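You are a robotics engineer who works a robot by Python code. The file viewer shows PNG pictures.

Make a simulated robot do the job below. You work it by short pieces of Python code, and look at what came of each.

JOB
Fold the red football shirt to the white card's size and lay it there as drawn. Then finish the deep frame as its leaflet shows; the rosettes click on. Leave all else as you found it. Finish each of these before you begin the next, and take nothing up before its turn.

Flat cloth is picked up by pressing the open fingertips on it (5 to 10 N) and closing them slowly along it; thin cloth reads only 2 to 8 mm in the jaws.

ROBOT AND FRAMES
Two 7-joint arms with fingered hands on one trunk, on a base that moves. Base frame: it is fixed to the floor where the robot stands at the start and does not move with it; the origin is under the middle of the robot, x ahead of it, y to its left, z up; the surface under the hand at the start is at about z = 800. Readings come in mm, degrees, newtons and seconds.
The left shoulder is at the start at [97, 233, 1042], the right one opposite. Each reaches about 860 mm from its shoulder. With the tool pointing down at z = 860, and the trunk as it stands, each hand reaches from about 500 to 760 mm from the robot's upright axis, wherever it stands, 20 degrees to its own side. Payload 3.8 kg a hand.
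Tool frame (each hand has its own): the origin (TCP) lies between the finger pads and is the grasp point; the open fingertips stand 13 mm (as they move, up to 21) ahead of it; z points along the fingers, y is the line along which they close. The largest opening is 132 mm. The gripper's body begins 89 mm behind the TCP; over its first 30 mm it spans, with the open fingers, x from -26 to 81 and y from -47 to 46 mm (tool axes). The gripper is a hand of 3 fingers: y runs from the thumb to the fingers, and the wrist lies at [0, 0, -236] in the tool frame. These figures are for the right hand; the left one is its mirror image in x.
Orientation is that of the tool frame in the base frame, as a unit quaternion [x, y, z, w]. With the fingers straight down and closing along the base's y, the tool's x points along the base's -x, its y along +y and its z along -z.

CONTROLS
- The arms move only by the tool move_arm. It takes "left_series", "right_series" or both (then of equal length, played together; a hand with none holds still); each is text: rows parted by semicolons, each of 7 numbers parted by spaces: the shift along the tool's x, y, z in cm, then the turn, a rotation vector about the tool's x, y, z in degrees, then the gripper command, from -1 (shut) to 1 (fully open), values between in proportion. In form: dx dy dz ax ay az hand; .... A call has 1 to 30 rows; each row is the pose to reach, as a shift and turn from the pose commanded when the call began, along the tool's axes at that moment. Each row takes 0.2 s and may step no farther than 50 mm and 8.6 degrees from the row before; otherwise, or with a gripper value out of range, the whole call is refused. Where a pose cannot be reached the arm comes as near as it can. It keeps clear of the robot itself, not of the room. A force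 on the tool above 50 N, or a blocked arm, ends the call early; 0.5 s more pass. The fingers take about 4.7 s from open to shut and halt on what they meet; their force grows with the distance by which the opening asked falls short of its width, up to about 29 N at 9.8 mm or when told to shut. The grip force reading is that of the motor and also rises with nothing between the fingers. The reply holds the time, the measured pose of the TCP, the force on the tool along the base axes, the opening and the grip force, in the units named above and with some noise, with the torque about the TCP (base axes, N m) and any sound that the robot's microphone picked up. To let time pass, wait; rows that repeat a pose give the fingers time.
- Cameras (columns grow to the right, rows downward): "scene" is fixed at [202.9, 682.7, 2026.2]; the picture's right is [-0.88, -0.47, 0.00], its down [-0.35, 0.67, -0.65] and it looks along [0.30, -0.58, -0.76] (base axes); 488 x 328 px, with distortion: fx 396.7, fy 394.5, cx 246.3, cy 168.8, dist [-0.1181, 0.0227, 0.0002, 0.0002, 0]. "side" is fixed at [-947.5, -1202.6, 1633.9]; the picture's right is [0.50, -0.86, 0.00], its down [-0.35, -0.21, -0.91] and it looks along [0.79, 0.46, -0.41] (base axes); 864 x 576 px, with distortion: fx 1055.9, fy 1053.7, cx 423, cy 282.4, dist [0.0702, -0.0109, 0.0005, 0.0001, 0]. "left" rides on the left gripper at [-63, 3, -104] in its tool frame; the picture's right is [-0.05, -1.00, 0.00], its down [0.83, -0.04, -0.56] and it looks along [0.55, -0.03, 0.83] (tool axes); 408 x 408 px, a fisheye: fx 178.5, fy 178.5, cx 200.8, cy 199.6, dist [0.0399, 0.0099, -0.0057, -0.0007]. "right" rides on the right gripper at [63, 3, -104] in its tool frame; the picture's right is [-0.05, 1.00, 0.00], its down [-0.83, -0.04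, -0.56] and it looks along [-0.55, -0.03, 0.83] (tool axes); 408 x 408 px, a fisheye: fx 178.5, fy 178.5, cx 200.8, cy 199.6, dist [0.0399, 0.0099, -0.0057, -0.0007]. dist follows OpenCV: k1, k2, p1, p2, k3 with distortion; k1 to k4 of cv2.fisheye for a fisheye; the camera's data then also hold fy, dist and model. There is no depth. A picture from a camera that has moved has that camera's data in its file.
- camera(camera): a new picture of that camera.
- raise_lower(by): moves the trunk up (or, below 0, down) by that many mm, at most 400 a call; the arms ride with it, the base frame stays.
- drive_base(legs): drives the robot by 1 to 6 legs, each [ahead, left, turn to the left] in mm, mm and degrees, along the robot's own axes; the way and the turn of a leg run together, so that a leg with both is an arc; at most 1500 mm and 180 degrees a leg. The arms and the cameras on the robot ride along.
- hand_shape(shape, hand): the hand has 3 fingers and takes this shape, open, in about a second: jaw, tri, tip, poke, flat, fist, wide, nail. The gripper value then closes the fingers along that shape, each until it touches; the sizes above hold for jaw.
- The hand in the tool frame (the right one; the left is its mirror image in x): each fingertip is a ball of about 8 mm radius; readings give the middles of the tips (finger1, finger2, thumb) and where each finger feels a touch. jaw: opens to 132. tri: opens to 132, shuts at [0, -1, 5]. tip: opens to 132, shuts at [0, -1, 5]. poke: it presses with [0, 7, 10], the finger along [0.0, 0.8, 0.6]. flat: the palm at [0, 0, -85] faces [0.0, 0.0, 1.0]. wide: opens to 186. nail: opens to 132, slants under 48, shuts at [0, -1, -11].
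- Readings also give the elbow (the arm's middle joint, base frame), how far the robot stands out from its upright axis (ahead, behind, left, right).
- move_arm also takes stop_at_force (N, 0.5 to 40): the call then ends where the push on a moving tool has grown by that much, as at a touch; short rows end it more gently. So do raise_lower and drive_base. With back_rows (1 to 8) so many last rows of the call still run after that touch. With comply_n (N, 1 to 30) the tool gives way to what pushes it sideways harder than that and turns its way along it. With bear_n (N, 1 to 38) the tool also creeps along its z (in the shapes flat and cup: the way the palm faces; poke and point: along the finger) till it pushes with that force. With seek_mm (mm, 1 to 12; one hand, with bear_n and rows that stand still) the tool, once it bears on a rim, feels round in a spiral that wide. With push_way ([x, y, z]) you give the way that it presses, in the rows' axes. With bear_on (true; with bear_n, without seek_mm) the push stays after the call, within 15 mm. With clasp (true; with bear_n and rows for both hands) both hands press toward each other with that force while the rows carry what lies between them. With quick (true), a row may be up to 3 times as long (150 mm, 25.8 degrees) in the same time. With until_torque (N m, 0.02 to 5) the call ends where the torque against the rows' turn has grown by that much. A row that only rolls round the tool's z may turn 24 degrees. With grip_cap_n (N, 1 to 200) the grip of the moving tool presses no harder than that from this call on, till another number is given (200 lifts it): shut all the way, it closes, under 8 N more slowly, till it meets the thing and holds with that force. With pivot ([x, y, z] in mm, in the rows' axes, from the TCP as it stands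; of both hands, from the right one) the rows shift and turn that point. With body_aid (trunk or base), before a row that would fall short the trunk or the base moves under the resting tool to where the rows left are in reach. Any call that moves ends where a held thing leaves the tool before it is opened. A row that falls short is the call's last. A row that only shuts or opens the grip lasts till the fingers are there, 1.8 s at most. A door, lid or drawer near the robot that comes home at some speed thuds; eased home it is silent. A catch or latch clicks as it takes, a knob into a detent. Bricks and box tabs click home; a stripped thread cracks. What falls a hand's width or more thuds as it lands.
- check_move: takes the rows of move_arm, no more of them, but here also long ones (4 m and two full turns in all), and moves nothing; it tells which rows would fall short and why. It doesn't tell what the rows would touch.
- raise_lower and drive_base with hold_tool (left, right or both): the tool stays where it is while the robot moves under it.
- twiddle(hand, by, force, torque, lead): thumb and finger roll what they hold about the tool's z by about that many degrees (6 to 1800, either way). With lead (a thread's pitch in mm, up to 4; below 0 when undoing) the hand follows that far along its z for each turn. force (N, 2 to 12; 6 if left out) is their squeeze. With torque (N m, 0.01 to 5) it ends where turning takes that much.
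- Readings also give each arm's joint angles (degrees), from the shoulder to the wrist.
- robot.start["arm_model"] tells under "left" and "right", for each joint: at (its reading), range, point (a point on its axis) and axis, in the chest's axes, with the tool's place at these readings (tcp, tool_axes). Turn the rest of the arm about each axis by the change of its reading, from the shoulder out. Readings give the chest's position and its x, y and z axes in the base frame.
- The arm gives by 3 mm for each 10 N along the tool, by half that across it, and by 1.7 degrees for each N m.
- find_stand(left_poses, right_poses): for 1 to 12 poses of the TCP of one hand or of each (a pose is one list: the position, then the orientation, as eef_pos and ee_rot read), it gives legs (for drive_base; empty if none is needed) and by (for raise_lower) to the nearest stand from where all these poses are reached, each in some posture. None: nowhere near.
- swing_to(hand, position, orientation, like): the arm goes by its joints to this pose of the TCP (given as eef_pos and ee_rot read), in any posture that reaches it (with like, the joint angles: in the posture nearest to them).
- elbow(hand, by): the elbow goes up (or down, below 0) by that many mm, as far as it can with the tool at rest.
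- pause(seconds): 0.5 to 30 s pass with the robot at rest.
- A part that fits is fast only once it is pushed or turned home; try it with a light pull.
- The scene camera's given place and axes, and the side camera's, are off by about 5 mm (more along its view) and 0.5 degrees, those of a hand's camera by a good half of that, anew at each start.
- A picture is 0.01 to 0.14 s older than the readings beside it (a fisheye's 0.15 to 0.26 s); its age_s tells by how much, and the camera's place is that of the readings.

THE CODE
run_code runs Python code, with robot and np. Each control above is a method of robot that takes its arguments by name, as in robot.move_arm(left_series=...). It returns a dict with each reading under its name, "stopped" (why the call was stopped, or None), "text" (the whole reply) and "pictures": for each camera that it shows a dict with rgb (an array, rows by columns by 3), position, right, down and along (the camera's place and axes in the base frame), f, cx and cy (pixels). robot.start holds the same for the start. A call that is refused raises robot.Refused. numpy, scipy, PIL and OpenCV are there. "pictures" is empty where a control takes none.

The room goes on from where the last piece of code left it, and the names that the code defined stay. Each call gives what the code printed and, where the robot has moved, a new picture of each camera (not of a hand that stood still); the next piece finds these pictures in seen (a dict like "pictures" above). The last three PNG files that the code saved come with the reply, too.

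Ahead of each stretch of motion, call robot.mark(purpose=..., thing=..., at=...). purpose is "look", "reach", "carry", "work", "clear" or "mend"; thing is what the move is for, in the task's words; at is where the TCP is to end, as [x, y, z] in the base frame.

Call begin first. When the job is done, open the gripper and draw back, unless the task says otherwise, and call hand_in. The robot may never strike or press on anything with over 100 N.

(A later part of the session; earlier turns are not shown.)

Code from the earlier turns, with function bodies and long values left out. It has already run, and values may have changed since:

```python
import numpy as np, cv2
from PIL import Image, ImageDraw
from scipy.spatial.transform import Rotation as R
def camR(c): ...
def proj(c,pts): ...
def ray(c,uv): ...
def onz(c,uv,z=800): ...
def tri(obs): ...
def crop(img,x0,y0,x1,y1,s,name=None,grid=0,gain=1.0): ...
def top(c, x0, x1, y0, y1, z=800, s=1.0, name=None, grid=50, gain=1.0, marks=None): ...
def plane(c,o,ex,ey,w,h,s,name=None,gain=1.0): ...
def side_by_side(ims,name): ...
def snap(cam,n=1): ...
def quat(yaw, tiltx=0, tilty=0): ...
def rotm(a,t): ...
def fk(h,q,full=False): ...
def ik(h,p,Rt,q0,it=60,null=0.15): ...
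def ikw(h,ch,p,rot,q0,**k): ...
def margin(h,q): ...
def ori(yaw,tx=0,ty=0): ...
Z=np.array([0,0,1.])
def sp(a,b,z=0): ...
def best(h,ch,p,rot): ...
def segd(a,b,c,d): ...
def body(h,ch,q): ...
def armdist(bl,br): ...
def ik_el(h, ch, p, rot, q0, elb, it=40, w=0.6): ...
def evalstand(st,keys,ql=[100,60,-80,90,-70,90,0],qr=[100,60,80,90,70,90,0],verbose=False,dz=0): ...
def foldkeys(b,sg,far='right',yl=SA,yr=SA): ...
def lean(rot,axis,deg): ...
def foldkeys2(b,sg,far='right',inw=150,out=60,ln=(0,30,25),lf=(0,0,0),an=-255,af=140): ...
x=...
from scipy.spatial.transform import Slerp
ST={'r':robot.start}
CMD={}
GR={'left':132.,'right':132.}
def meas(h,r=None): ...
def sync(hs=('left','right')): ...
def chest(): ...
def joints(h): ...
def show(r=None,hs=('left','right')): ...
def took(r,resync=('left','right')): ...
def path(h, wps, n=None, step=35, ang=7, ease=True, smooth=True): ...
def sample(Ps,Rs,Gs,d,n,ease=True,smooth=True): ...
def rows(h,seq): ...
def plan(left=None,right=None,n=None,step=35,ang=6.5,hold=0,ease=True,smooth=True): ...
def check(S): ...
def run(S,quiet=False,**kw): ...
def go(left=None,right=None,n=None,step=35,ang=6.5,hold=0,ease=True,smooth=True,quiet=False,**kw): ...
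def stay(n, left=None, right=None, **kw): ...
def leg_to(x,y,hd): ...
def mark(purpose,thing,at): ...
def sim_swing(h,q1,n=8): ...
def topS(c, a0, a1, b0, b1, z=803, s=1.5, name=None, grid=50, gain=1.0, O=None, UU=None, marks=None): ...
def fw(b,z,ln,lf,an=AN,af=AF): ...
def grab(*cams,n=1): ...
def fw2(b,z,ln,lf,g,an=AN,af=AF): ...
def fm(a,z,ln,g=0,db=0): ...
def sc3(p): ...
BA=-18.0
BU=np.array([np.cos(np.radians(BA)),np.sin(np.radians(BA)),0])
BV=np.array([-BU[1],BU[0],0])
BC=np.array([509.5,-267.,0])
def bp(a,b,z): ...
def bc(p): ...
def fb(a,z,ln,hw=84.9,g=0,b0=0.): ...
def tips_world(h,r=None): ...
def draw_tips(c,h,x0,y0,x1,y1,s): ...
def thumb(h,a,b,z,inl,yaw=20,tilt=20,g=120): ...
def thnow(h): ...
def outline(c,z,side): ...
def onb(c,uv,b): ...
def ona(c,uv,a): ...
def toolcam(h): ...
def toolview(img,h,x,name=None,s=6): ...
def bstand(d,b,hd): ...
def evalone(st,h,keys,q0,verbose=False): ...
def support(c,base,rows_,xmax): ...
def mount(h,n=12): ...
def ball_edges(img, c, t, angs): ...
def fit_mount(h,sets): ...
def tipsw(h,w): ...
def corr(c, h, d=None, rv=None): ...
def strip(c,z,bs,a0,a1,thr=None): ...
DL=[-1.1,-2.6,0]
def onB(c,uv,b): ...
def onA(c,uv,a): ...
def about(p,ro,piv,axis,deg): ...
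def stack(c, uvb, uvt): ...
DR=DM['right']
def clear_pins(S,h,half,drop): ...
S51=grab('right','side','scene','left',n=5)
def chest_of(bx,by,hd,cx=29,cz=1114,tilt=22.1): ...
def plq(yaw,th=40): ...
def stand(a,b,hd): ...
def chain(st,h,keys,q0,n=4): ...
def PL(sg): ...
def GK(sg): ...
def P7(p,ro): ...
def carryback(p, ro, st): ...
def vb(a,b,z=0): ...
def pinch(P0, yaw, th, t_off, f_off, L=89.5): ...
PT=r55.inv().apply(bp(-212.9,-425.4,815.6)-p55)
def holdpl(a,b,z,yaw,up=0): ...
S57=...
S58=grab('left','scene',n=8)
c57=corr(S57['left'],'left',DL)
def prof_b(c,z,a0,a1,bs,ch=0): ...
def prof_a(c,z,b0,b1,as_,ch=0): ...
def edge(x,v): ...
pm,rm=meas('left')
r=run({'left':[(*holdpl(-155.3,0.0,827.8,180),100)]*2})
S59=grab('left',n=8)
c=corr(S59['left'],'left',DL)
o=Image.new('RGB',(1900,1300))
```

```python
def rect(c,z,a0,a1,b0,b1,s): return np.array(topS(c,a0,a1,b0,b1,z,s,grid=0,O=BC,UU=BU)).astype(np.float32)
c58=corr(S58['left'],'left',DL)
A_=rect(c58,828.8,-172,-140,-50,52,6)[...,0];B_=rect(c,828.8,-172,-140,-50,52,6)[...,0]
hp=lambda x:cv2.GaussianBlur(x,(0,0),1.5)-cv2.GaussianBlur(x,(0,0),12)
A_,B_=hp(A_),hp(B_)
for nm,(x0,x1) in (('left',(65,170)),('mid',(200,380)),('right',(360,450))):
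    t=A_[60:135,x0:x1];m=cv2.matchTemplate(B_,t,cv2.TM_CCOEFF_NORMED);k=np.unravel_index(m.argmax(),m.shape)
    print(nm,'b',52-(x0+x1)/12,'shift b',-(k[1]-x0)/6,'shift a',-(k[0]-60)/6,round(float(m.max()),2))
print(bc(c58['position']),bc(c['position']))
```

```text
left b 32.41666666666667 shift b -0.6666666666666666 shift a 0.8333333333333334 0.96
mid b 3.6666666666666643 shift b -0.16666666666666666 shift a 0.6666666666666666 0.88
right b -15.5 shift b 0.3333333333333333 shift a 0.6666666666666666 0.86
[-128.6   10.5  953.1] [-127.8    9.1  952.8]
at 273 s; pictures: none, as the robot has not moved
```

```python
pl,rl=CMD['left'];axl=rl.apply([0,0,1])
rGL,rGR=ori(BA+85),ori(BA+95)
sl=Slerp([0,1],R.from_quat([rl.as_quat(),rGL.as_quat()]))
mark('clear','plaque',pl+8*Z-60*axl)
run({'left':[(pl+4*Z,rl,104),(pl+9*Z-10*axl,rl,112),(pl+14*Z-32*axl,rl,120),(pl+22*Z-55*axl,rl,120)]},quiet=True)
S60=grab('left',n=4)
WL=[(bp(-95,-15,940),sl(0.15),120),(bp(-55,-120,965),sl(0.6),120),(bp(-21,-230,945),sl(0.97),120),(bp(-21,-240,905),rGL,120)]
WR=[(bp(-13,-598,995),ori(BA+91),120),(bp(-16,-585,975),ori(BA+92),120),(bp(-21,-565,935),rGR,120),(bp(-21,-562,902),rGR,120)]
S=plan(left=WL,right=WR,step=32,ang=6.5,hold=2);c=check(S)
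m=1e9
for p,ro,g in S['left']:
    for e in [bc(p+ro.apply(t)) for t in ([12,74,13],[-12,74,13],[0,-74,13],[26,47,-89],[26,-47,-89],[20,75,-42],[12,-75,-42])]:
        for pin in ((-201,147),(-201,-147),(160,147),(160,-147)): m=min(m,max(np.hypot(e[0]-pin[0],e[1]-pin[1])-16,e[2]-935))
        if abs(abs(e[1])-147)<22 and -215<e[0]<170: m=min(m,e[2]-897)
print('clear',m)
if 'every row' in c['text'] and m>8:
    mark('reach','glass',bp(-21,-248,858))
    run(S)
    S61=grab('left','right','side',n=8)
    cl=corr(S61['left'],'left',DL);cr=corr(S61['right'],'right',DR)
    print(bc(cl['position']),bc(cr['position']))
    side_by_side([topS(cl,-220,180,-560,-240,853,3,grid=20,gain=1.3,O=BC,UU=BU),topS(cr,-220,180,-560,-240,849,3,grid=20,gain=1.3,O=BC,UU=BU)],'a.png')
    crop(S60['left'],60,60,350,260,5,'b.png',gain=2)
```

```text
check: every row is in reach
left fingertips at the last pose, as now bent (base frame): [[357.0, -451.0, 900.0], [348.0, -473.0, 900.0], [478.0, -516.0, 901.0]]
right fingertips at the last pose, as now bent (base frame): [[246.0, -792.0, 896.0], [252.0, -768.0, 897.0], [383.0, -811.0, 898.0]]
clear 41.89999999999998
t 278.2 stopped: None
  left [415.4, -489.1, 904.6] F [-0.2, 0.2, 0.0] T [-0.02, -0.03, -0.01] w 119.4 gf 0.0 q [122, 34, -93, 73, -73, 79, 58]
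  right [315.2, -795.7, 901.8] F [0.1, -0.5, 0.6] T [0.1, 0.02, 0.01] w 119.6 gf 0.0 q [102, 74, -77, 85, -83, 86, 28]
  | left_mean force: [0.18, 0.15, -0.09]
  | right_mean force: [0.07, -0.63, 0.31]
  | left joints allow a turn about the tool's z of: [230.0, -120.0]
  | right joints allow a turn about the tool's z of: [140.0, -200.0]
[ -16.9 -176.3 1008.6] [ -20.9 -625.4 1009.1]
at 278 s; pictures: scene, right, left, side, a.png, b.png
```

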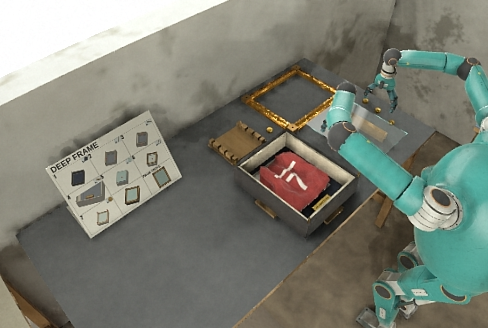

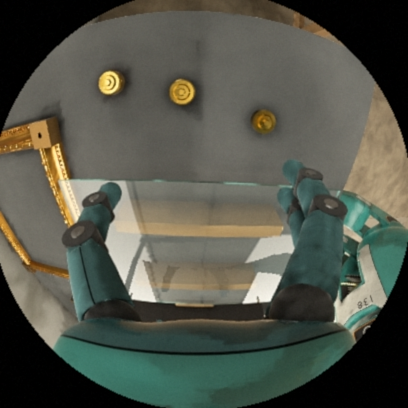

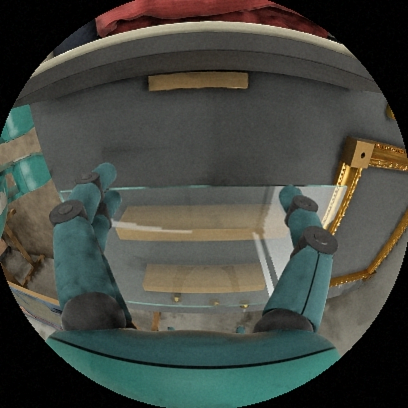

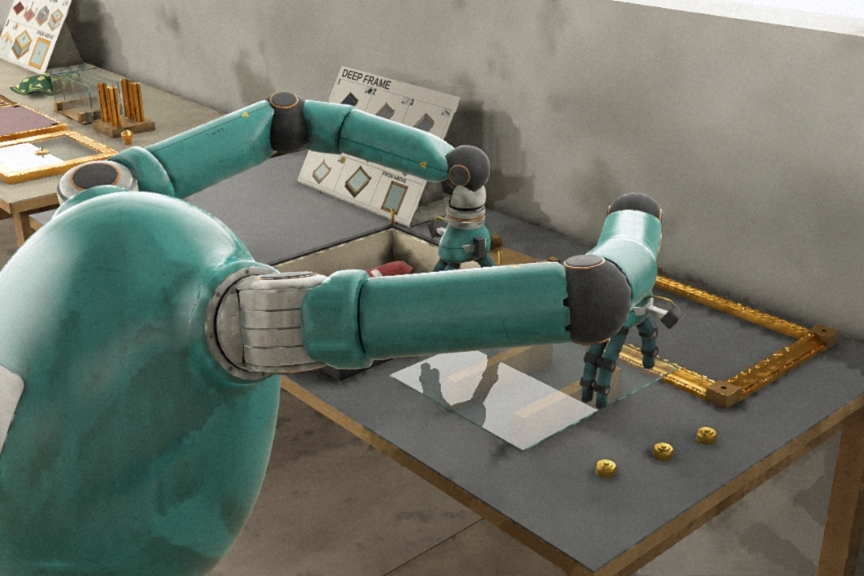

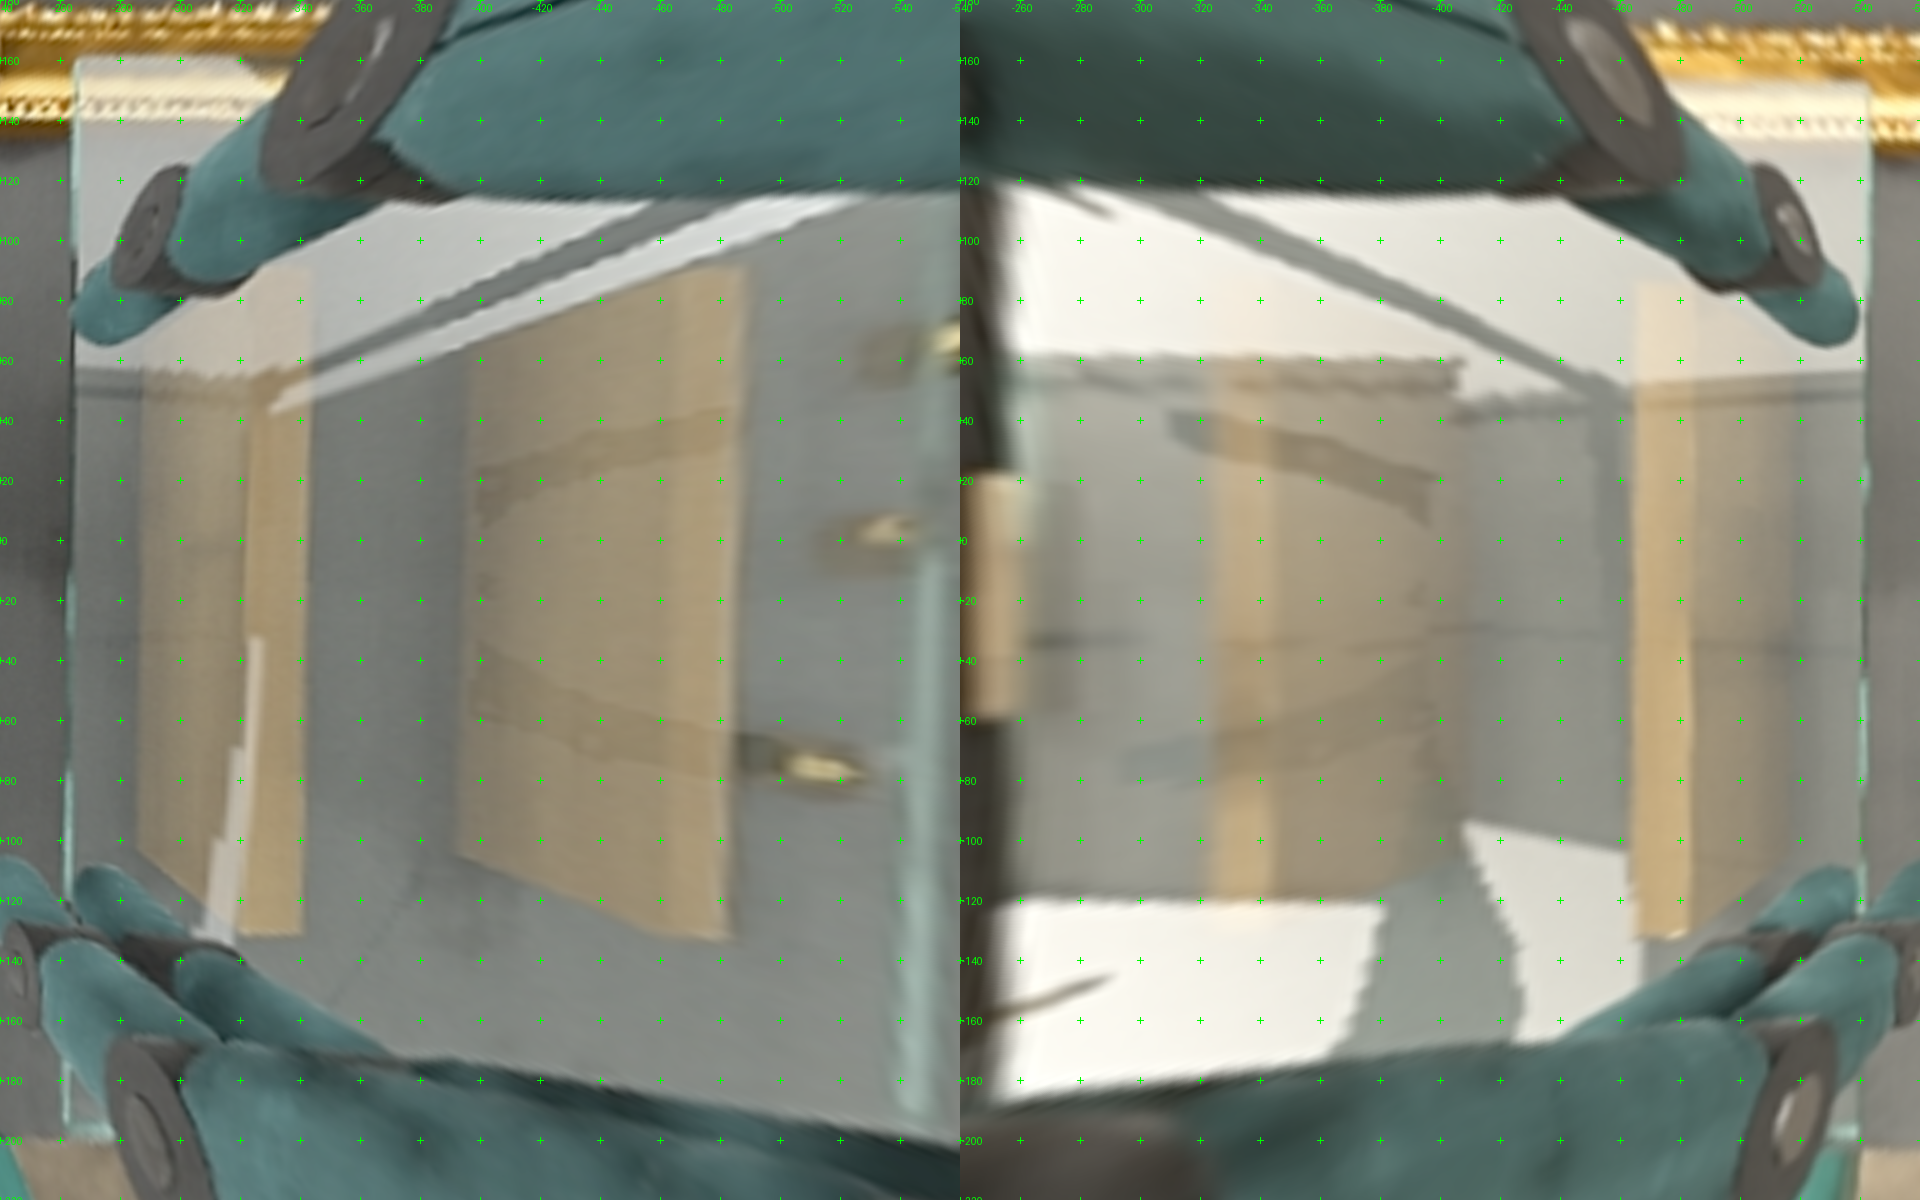

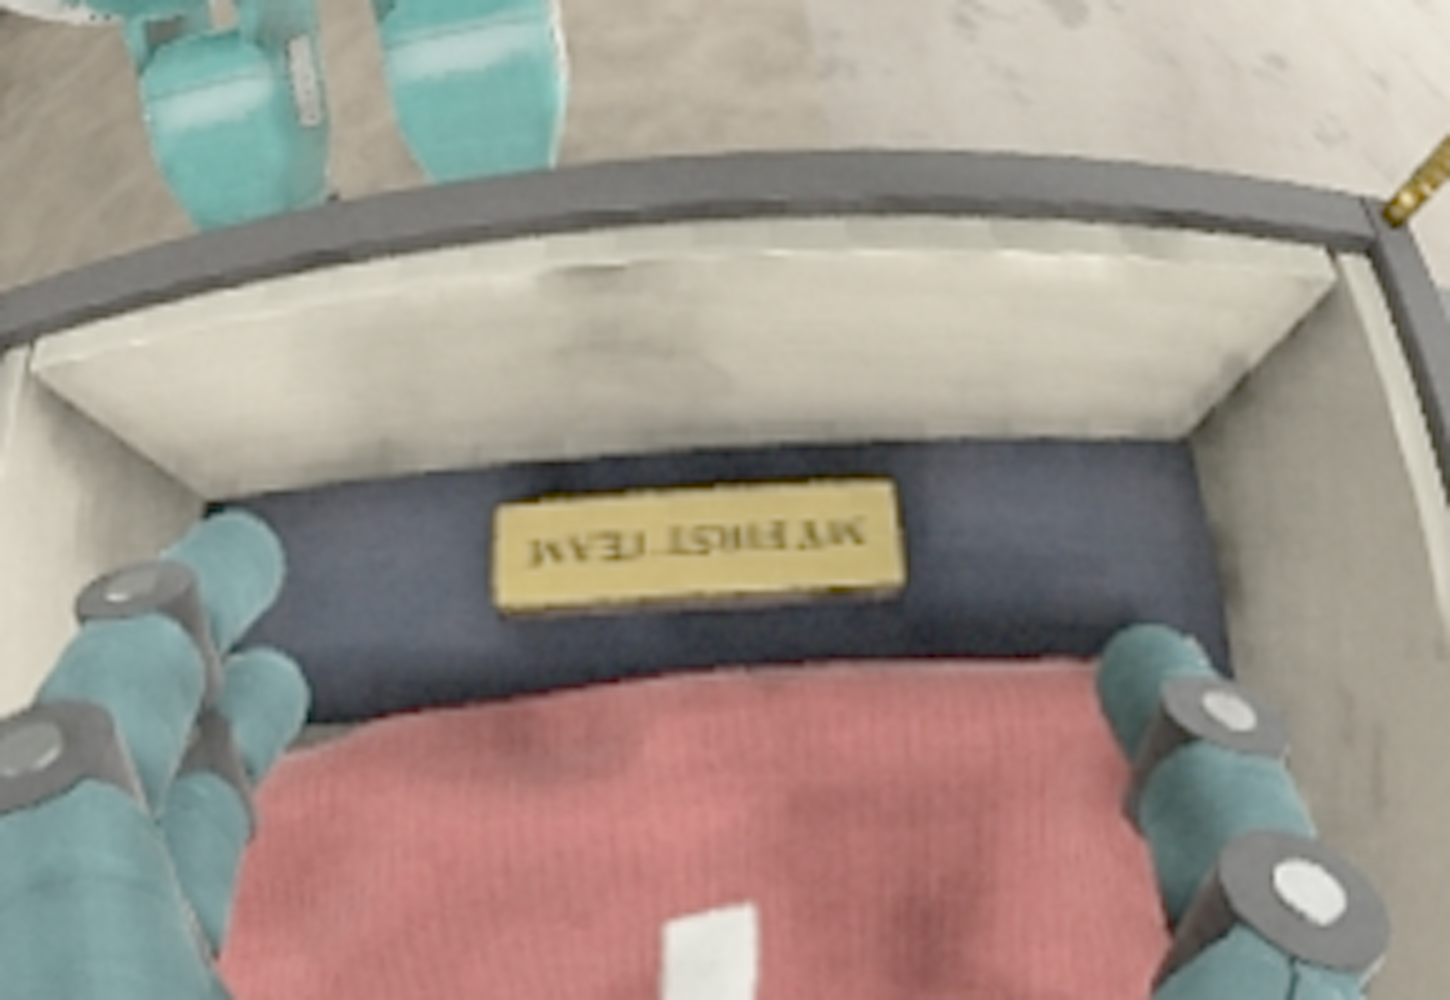

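```python
rGL,rGR=ori(BA+84.5),ori(BA+94.4)
SL=[(bp(-19,-241.5,892),rGL,120),(bp(-18,-242.5,875),rGL,120),(bp(-18,-243,864),rGL,120),(bp(-18,-244.5,861.5),rGL,120),(bp(-18,-246.5,861.5),rGL,120),(bp(-18,-248,861.5),rGL,120),(bp(-18,-248,861.5),rGL,120)]
SR=[(bp(-21.5,-561,888),rGR,120),(bp(-22,-560,869),rGR,120),(bp(-22,-559.7,857),rGR,120),(bp(-22,-558.2,854.3),rGR,120),(bp(-22,-556.2,854.3),rGR,120),(bp(-22,-554.7,854.3),rGR,120),(bp(-22,-554.7,854.3),rGR,120)]
F0={h:np.array(ST['r'][h+'_mean force']) for h in ('left','right')}
r=run({'left':SL,'right':SR})
for h in ('left','right'): print(h,'dF',np.round((np.array(r[h+'_ft_force'])-F0[h])@np.array([BU,BV,Z]).T,1),r[h+'_fingertips'])
S62=grab('left','right','side',n=5)
cl=corr(S62['left'],'left',DL);cr=corr(S62['right'],'right',DR)
o=Image.new('RGB',(1500,1300));o.paste(draw_tips(cl,'left',50,140,350,240,5),(0,0));o.paste(draw_tips(cr,'right',50,140,350,240,5),(0,500));o.paste(crop(S62['side'],540,375,700,440,5),(0,1000));o.save('a.png')
```

```text
t 279.7 stopped: None
  left [415.7, -497.2, 861.0] F [0.4, 1.2, -0.3] T [-0.01, 0.02, 0.06] w 119.4 gf 0.1 q [118, 31, -94, 70, -75, 76, 58]
  right [317.2, -788.6, 853.7] F [-0.2, -1.2, 0.8] T [0.13, 0.0, -0.03] w 119.6 gf 0.1 q [98, 71, -79, 86, -85, 80, 30]
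  | left_touch: [-, -, [7.3, -69.9, 4.1]]
  | right_touch: [-, -, [-7.9, -69.4, 6.2]]
  | left joints allow a turn about the tool's z of: [230.0, -120.0]
  | right joints allow a turn about the tool's z of: [140.0, -200.0]
left dF [-0.1  1.1 -0.2] [[-11.5, 67.8, 5.4], [11.9, 67.8, 5.6], [0.7, -69.2, 4.3]]
right dF [-0.1 -0.6  0.5] [[11.4, 68.4, 5.8], [-12.8, 68.3, 4.4], [0.7, -68.9, 4.5]]
at 280 s; pictures: scene, right, left, side, a.png
```

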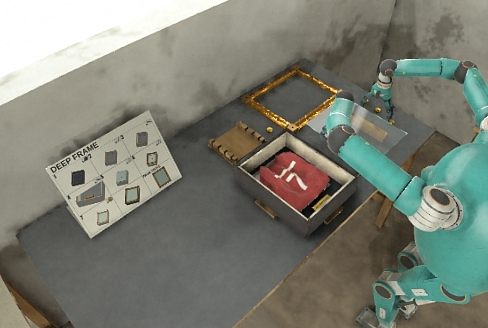

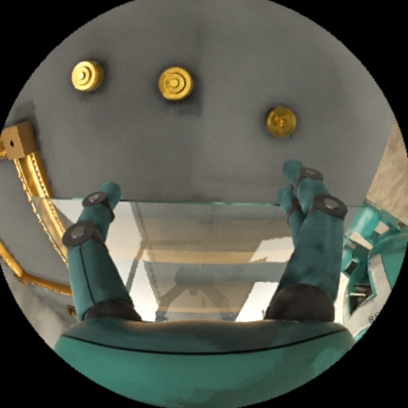

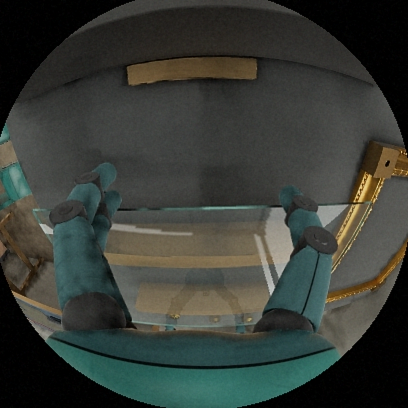

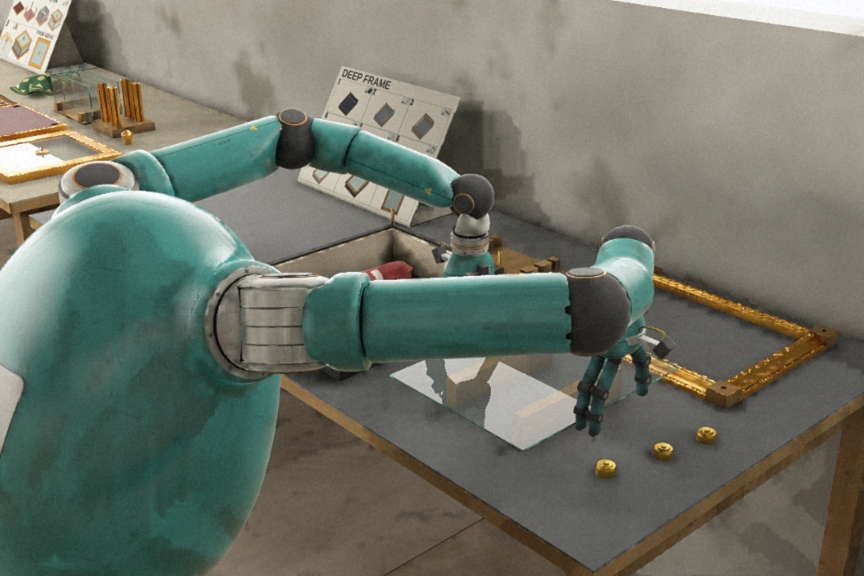

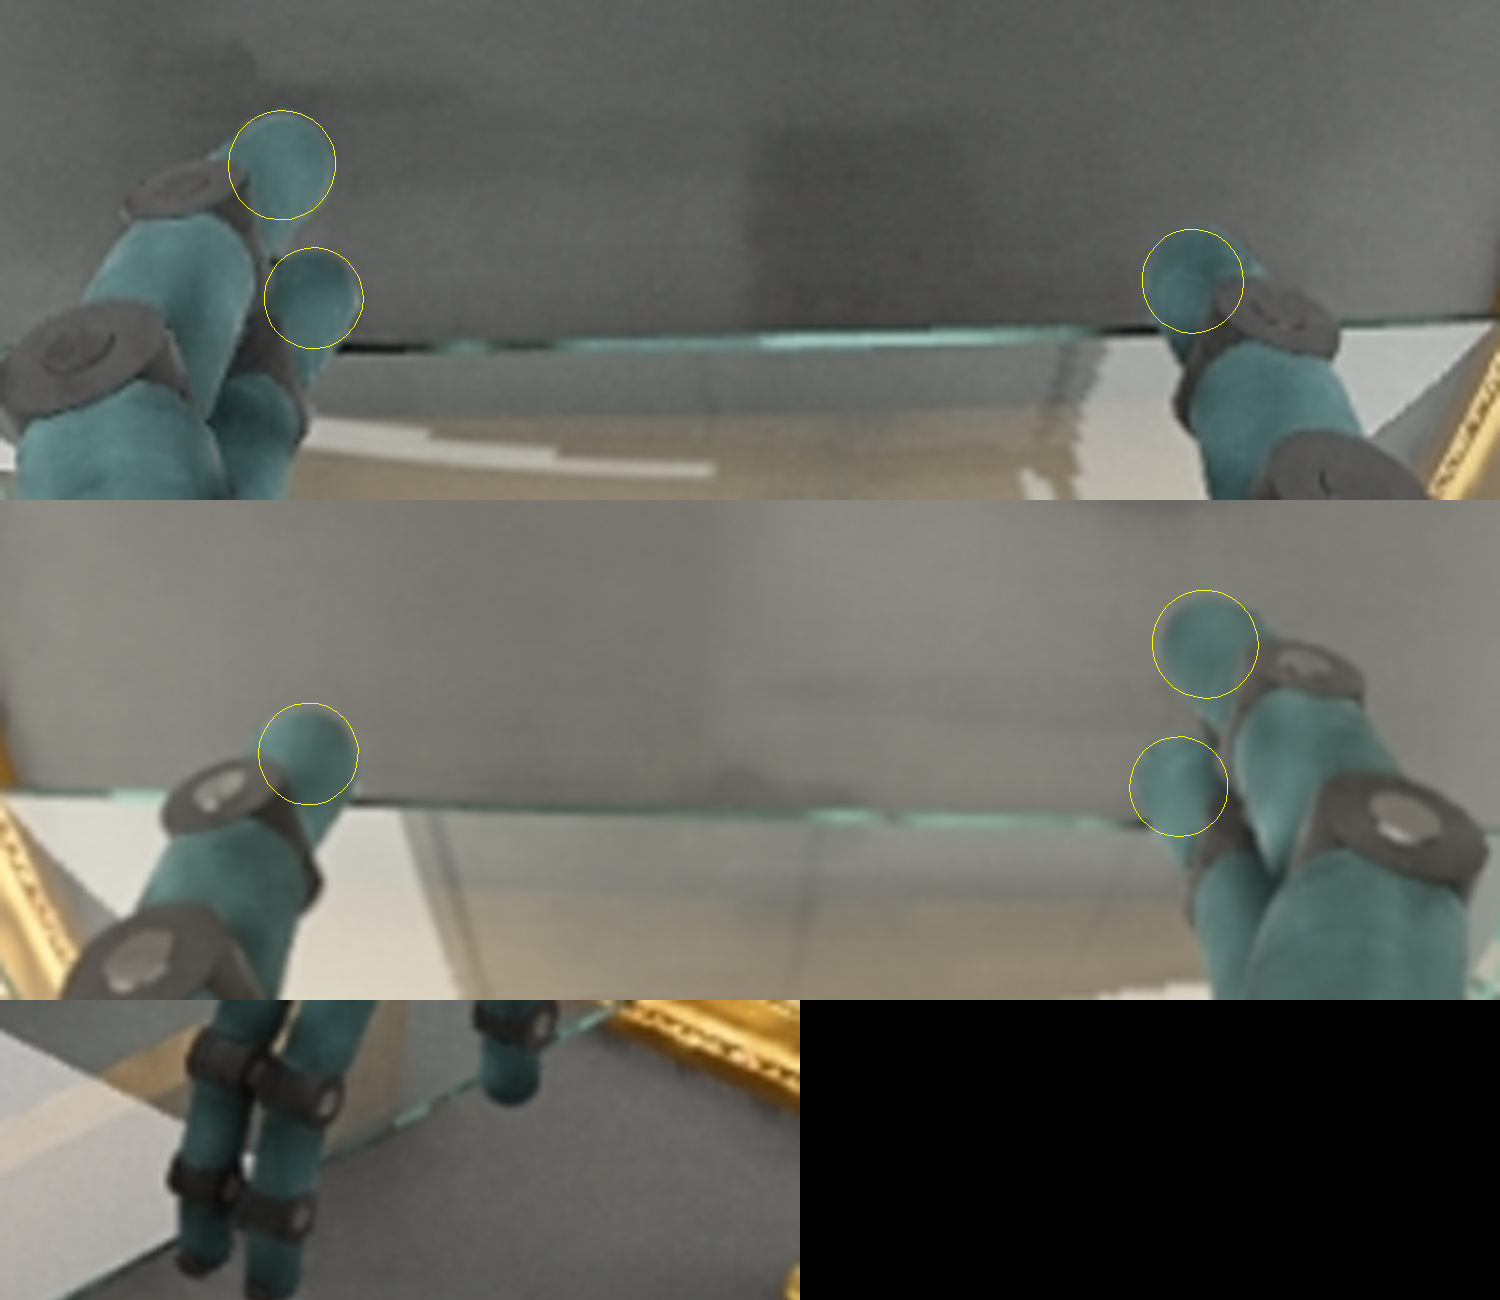

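```python
rGL,rGR=ori(BA+84.8),ori(BA+94.1)
run({'left':[(bp(-18,-248,861.5),rGL,120)],'right':[(bp(-22,-554.7,853.0),rGR,120)]},quiet=True)
def mid_pivot():
    m=(CMD['left'][0]+CMD['right'][0])/2;return [float(x) for x in CMD['right'][1].inv().apply(m-CMD['right'][0])]
def dF(r=None):
    r=r or ST['r']
    for h in ('left','right'): print('  ',h,bc(meas(h,r)[0]),'dF',np.round((np.array(r.get(h+'_mean force',r[h+'_ft_force']))-F0[h])@np.array([BU,BV,Z]).T,1),'T',np.round(np.array(r[h+'_ft_torque'])@np.array([BU,BV,Z]).T,2))
print(mid_pivot())
r=stay(4,left=120,right=120,clasp=True,bear_n=18,pivot=mid_pivot());dF()
print(r['left_fingertips'],r['right_fingertips'])
S63=grab('left','right','side',n=3)
cl=corr(S63['left'],'left',DL);cr=corr(S63['right'],'right',DR)
o=Image.new('RGB',(1500,1300));o.paste(draw_tips(cl,'left',50,140,350,240,5),(0,0));o.paste(draw_tips(cr,'right',50,140,350,240,5),(0,500));o.paste(crop(S63['side'],540,375,700,440,5),(0,1000));o.save('a.png')
```

```text
[-152.814549173795, -12.959014654279258, -4.25]
t 281.5 stopped: None
  left [415.7, -500.3, 860.0] F [5.6, 16.7, 2.1] T [-0.01, -0.07, 0.11] w 119.8 gf 0.0 q [118, 30, -95, 69, -75, 76, 58]
  right [317.9, -786.6, 853.5] F [-6.0, -17.1, 3.0] T [0.0, -0.12, -0.07] w 120.0 gf 0.1 q [98, 71, -79, 86, -86, 80, 32]
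  | left_mean force: [3.71, 11.03, 0.96]
  | left_touch: [-, [16.3, 68.8, 3.8], [6.7, -69.3, 3.2]]
  | right_mean force: [-3.74, -11.29, 1.82]
  | right_touch: [-, [-16.8, 68.0, 4.7], [-6.1, -69.1, 5.8]]
  | left joints allow a turn about the tool's z of: [230.0, -120.0]
  | right joints allow a turn about the tool's z of: [140.0, -200.0]
   left [ -17.1 -250.9  860. ] dF [-0.  11.4  1. ] T [ 0.01 -0.07  0.11]
   right [ -21.7 -553.4  853.5] dF [ -0.3 -11.3   1.5] T [ 0.04 -0.11 -0.07]
[[-11.5, 67.8, 5.4], [11.7, 68.6, 5.2], [0.7, -69.2, 4.3]] [[11.4, 68.4, 5.8], [-12.8, 68.3, 4.4], [0.7, -68.9, 4.5]]
at 281 s; pictures: scene, left, side, a.png
```

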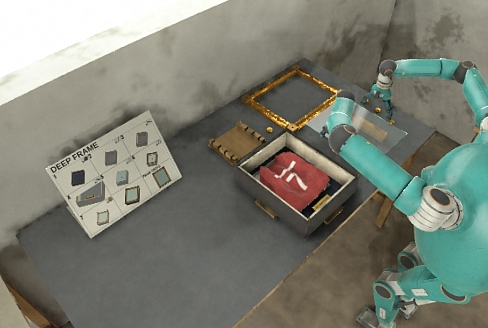

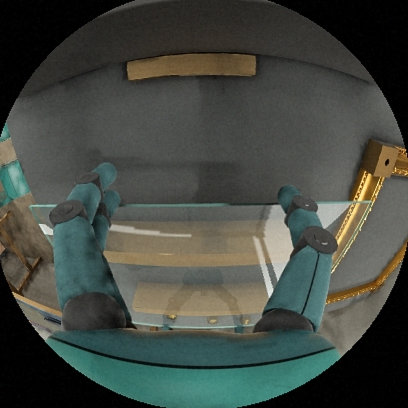

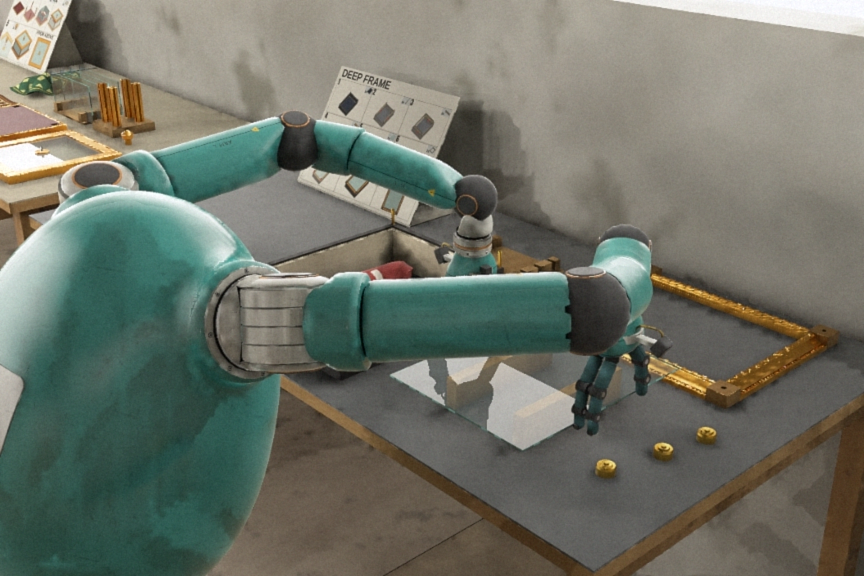

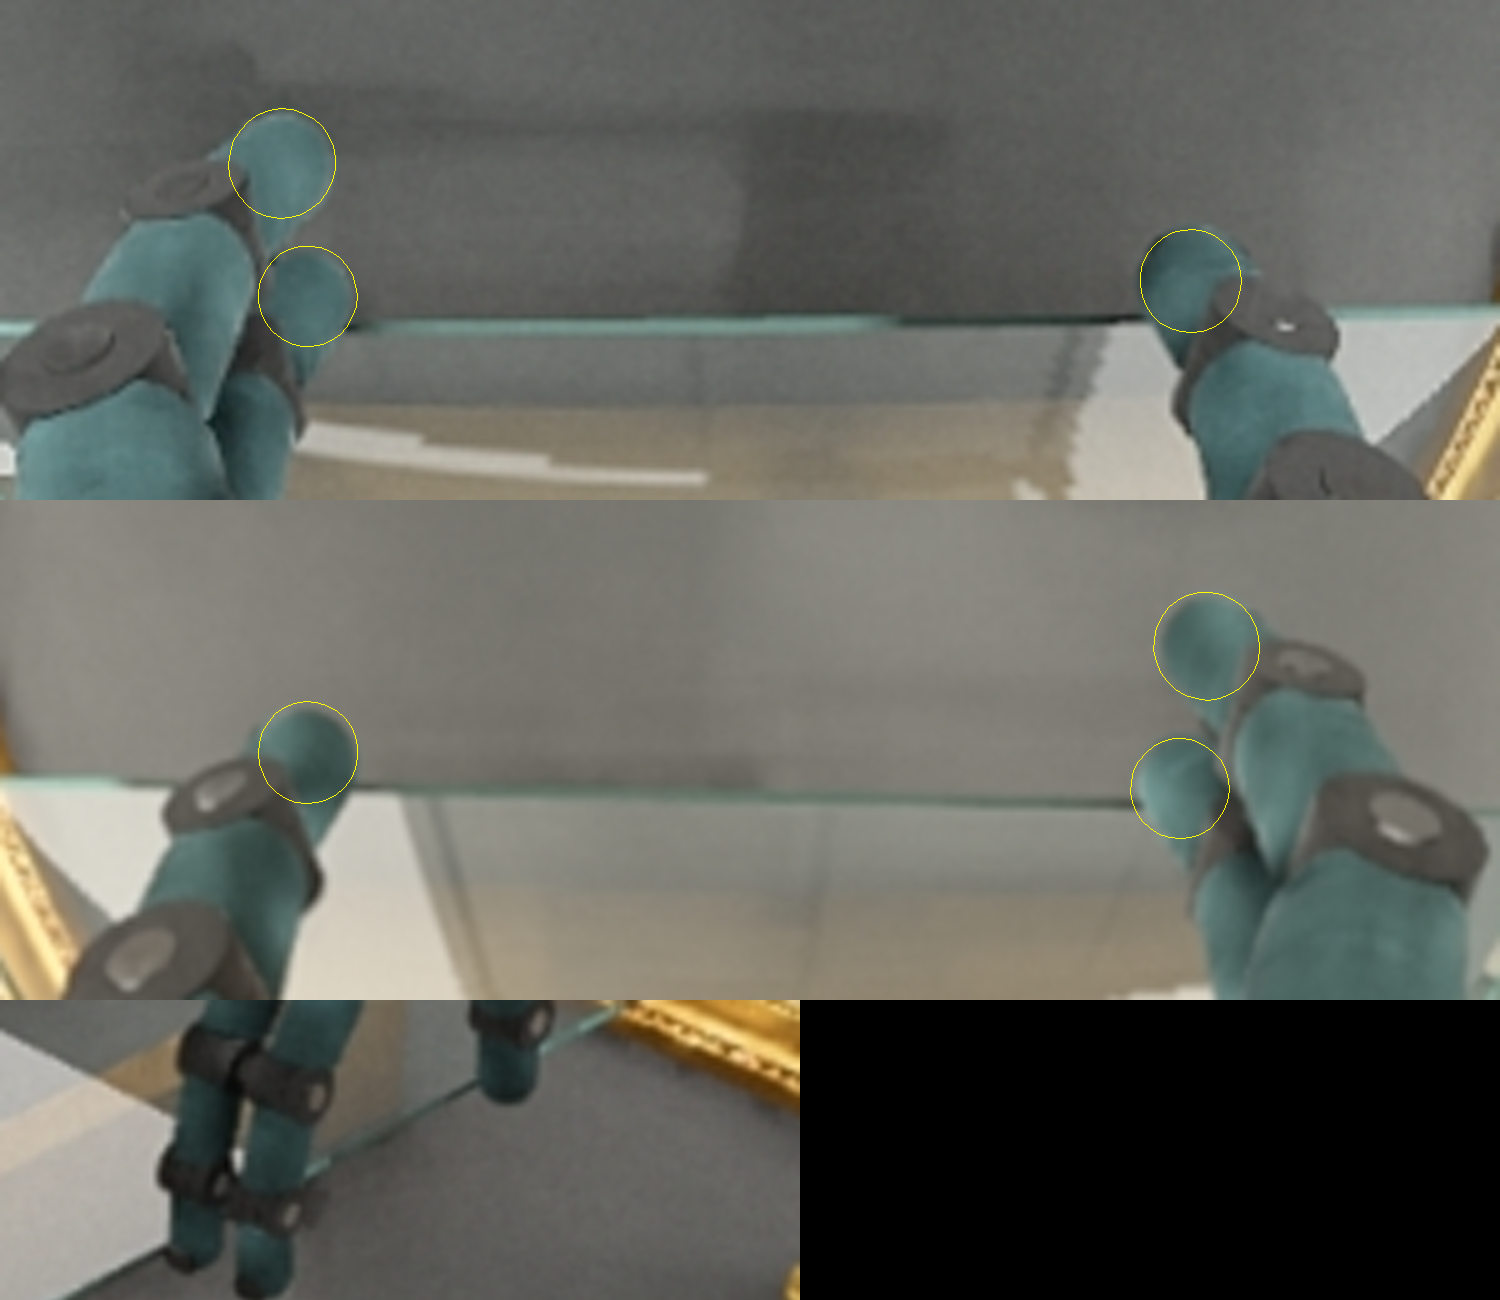

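```python
def both(ds,**kw):
    # ds: list of (da,db,dz[,dyaw]) for the thing between the hands
    m=(CMD['left'][0]+CMD['right'][0])/2;S={}
    for h in ('left','right'):
        p0,r0=CMD[h];S[h]=[]
        for d in ds:
            q=R.from_euler('z',d[3] if len(d)>3 else 0,degrees=True)
            S[h].append((m+q.apply(p0-m)+vb(*d[:3]),q*r0,GR[h]))
    return S
mark('carry','glass',bp(-21,-152,897))
r=run(both([(0,0,2),(0,0,5),(0,0,9),(0,0,12),(0,0,12),(0,0,12)]),clasp=True,bear_n=18);dF()
S64=grab('left','right','side',n=3)
cl=corr(S64['left'],'left',DL);cr=corr(S64['right'],'right',DR)
o=Image.new('RGB',(1500,1300));o.paste(draw_tips(cl,'left',50,140,350,240,5),(0,0));o.paste(draw_tips(cr,'right',50,140,350,240,5),(0,500));o.paste(crop(S64['side'],540,375,700,440,5),(0,1000));o.save('a.png')
```

```text
t 283.2 stopped: None
  left [415.3, -500.9, 870.2] F [4.8, 16.5, -1.4] T [0.05, -0.1, 0.07] w 119.6 gf 0.1 q [119, 30, -94, 69, -75, 77, 58]
  right [317.0, -785.9, 863.5] F [-4.6, -17.1, -1.7] T [0.0, 0.14, -0.31] w 120.6 gf 0.0 q [99, 71, -79, 86, -85, 82, 32]
  | left_mean force: [4.65, 16.95, -1.43]
  | left_touch: [-, [16.8, 67.2, 4.9], [5.6, -70.2, 4.1]]
  | right_mean force: [-4.69, -17.59, -1.3]
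  | right_touch: [-, [-15.7, 71.5, 10.8], [-5.0, -74.4, 8.5]]
  | left joints allow a turn about the tool's z of: [230.0, -120.0]
  | right joints allow a turn about the tool's z of: [140.0, -200.0]
   left [ -17.3 -251.6  870.2] dF [-0.9 17.4 -1.3] T [ 0.08 -0.08  0.07]
   right [ -22.7 -553.   863.5] dF [  0.7 -17.6  -1.6] T [-0.04  0.13 -0.31]
at 283 s; pictures: scene, right, left, side, a.png
```

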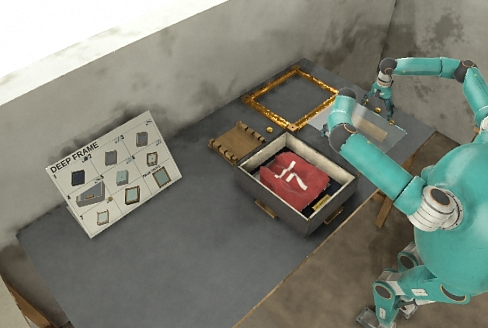

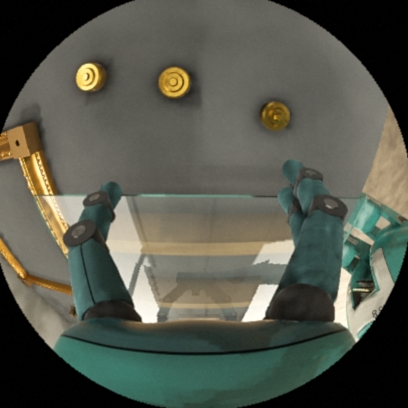

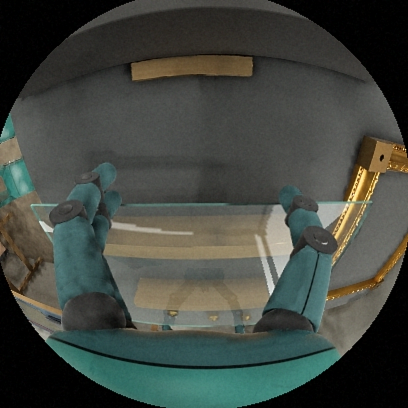

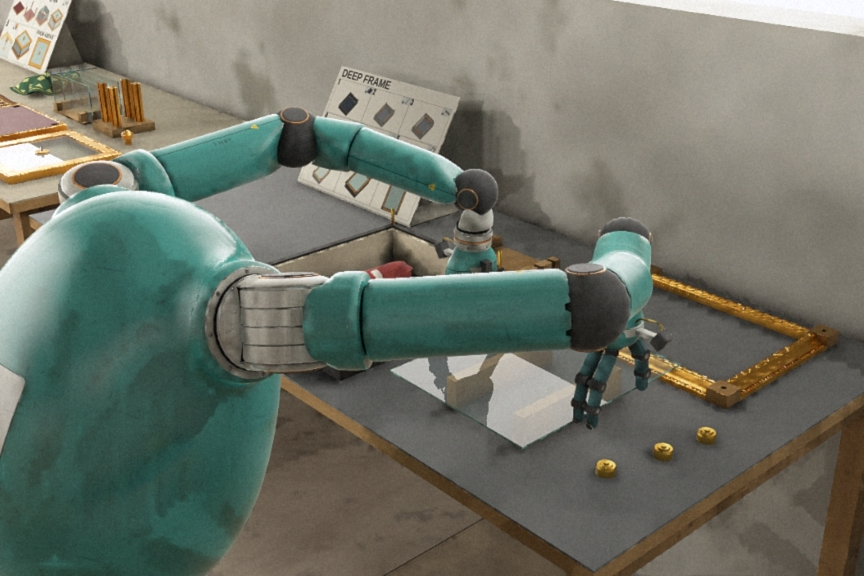

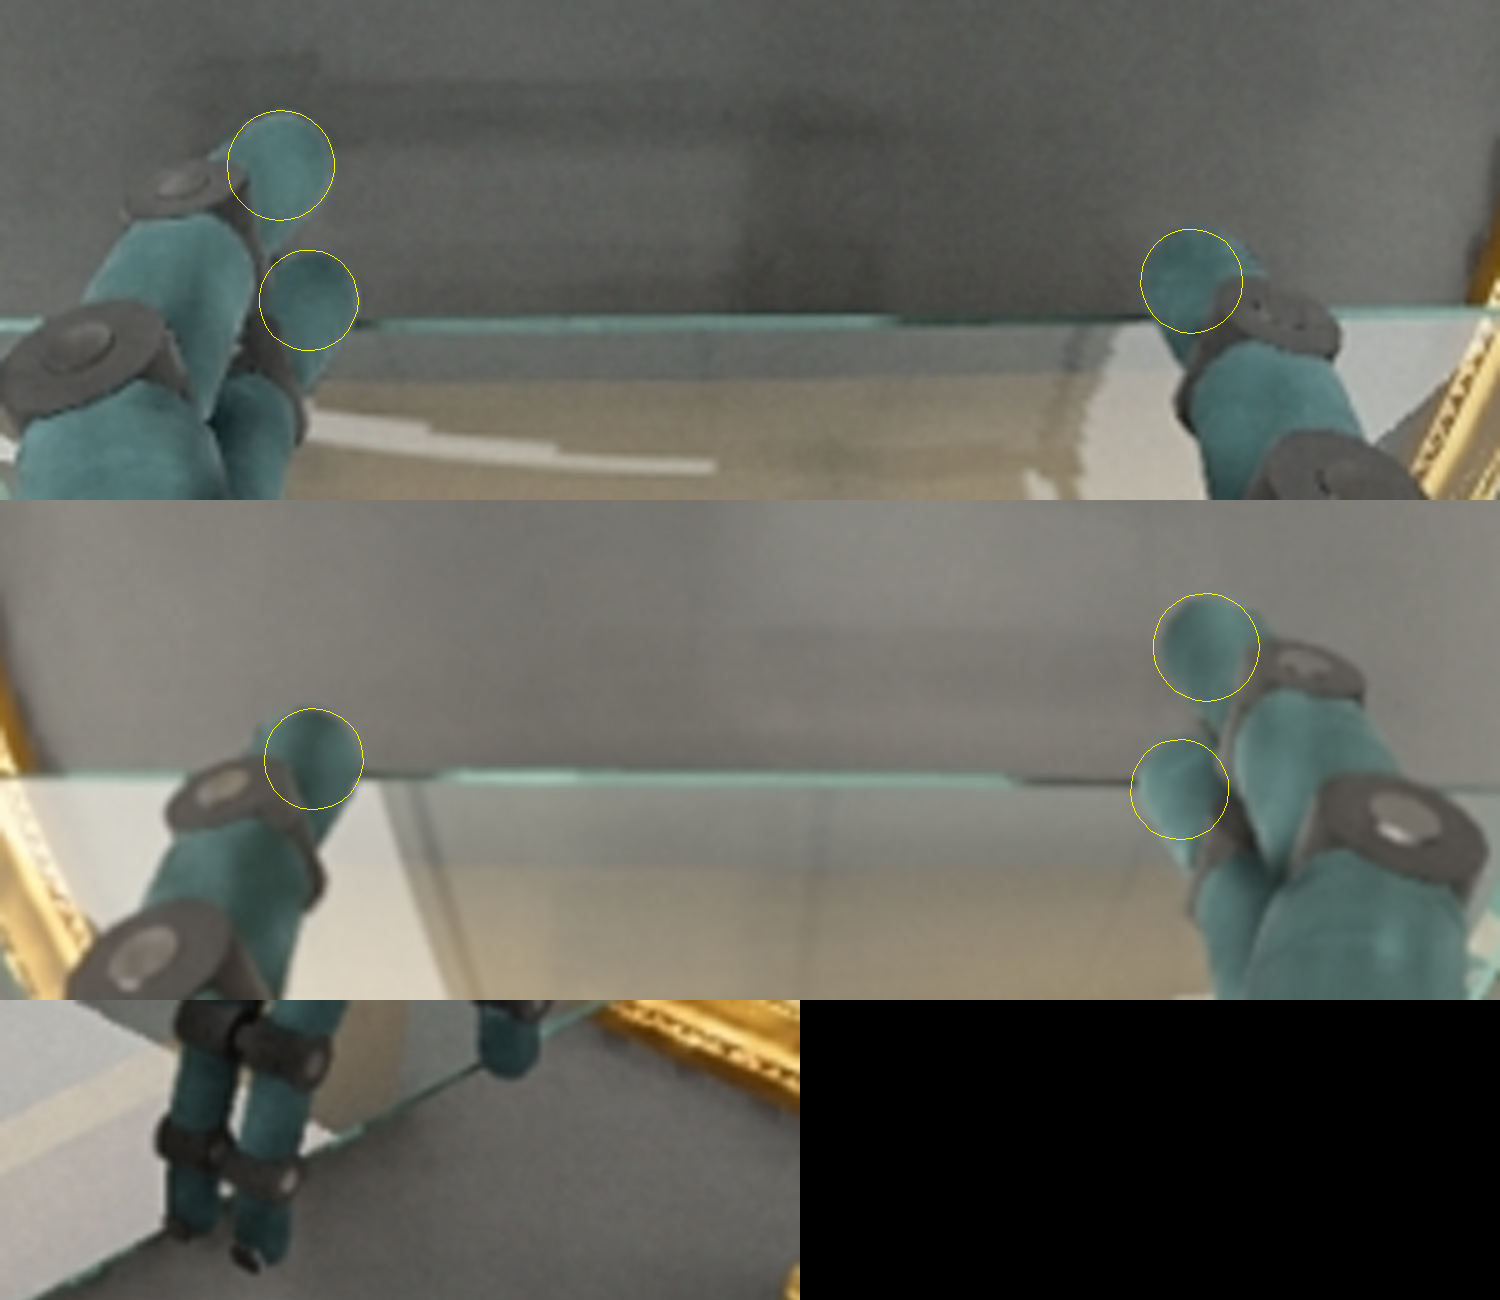

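```python
mark('mend','glass',bp(-18,-247,856))
S=both([(0,0,-3),(0,0,-6),(0,0,-9),(0,0,-10.5)])
S['right']=[(CMD['right'][0]+d*Z,CMD['right'][1],120) for d in (-2,-4,-6,-7)]
r=run(S,quiet=True,clasp=True,bear_n=12);dF();print(r.get('left_touch'),r.get('right_touch'))
S={'left':[(CMD['left'][0]+d*BV,CMD['left'][1],120) for d in (3,5.5,7)],'right':[(CMD['right'][0]-d*BV,CMD['right'][1],120) for d in (3,5.5,7.5)]}
r=run(S);dF();sync()
```

```text
left [ -17.9 -251.3  861.3] dF [-0.4 11.5 -0.7] T [0.06 0.06 0.15]
   right [ -22.1 -553.2  858.5] dF [  0.4 -11.8  -0. ] T [ 0.06  0.23 -0.33]
[None, [16.6, 66.8, 4.8], [7.2, -69.9, 3.7]] [None, [-16.0, 72.3, 10.9], [-4.6, -76.2, 10.2]]
** ended off plan
t 285.2 stopped: None
  left [414.8, -498.7, 862.2] F [0.8, 1.6, -0.7] T [0.04, 0.09, 0.1] w 118.6 gf 0.1 q [118, 31, -94, 70, -75, 76, 58]
  right [316.6, -787.2, 858.1] F [-0.6, -2.0, 0.7] T [0.14, 0.01, -0.08] w 120.4 gf 0.1 q [98, 72, -78, 86, -85, 81, 30]
  | left_touch: [-, -, [7.7, -70.5, 3.8]]
  | right_touch: [-, -, [-5.6, -75.3, 10.3]]
  | left joints allow a turn about the tool's z of: [230.0, -120.0]
  | right joints allow a turn about the tool's z of: [140.0, -200.0]
   left [ -18.5 -249.6  862.2] dF [ 0.1  1.6 -0.6] T [0.01 0.1  0.1 ]
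   right [ -22.7 -554.3  858.1] dF [-0.2 -1.5  0.4] T [ 0.13  0.05 -0.08]
at 285 s; pictures: scene, right, left, side
```

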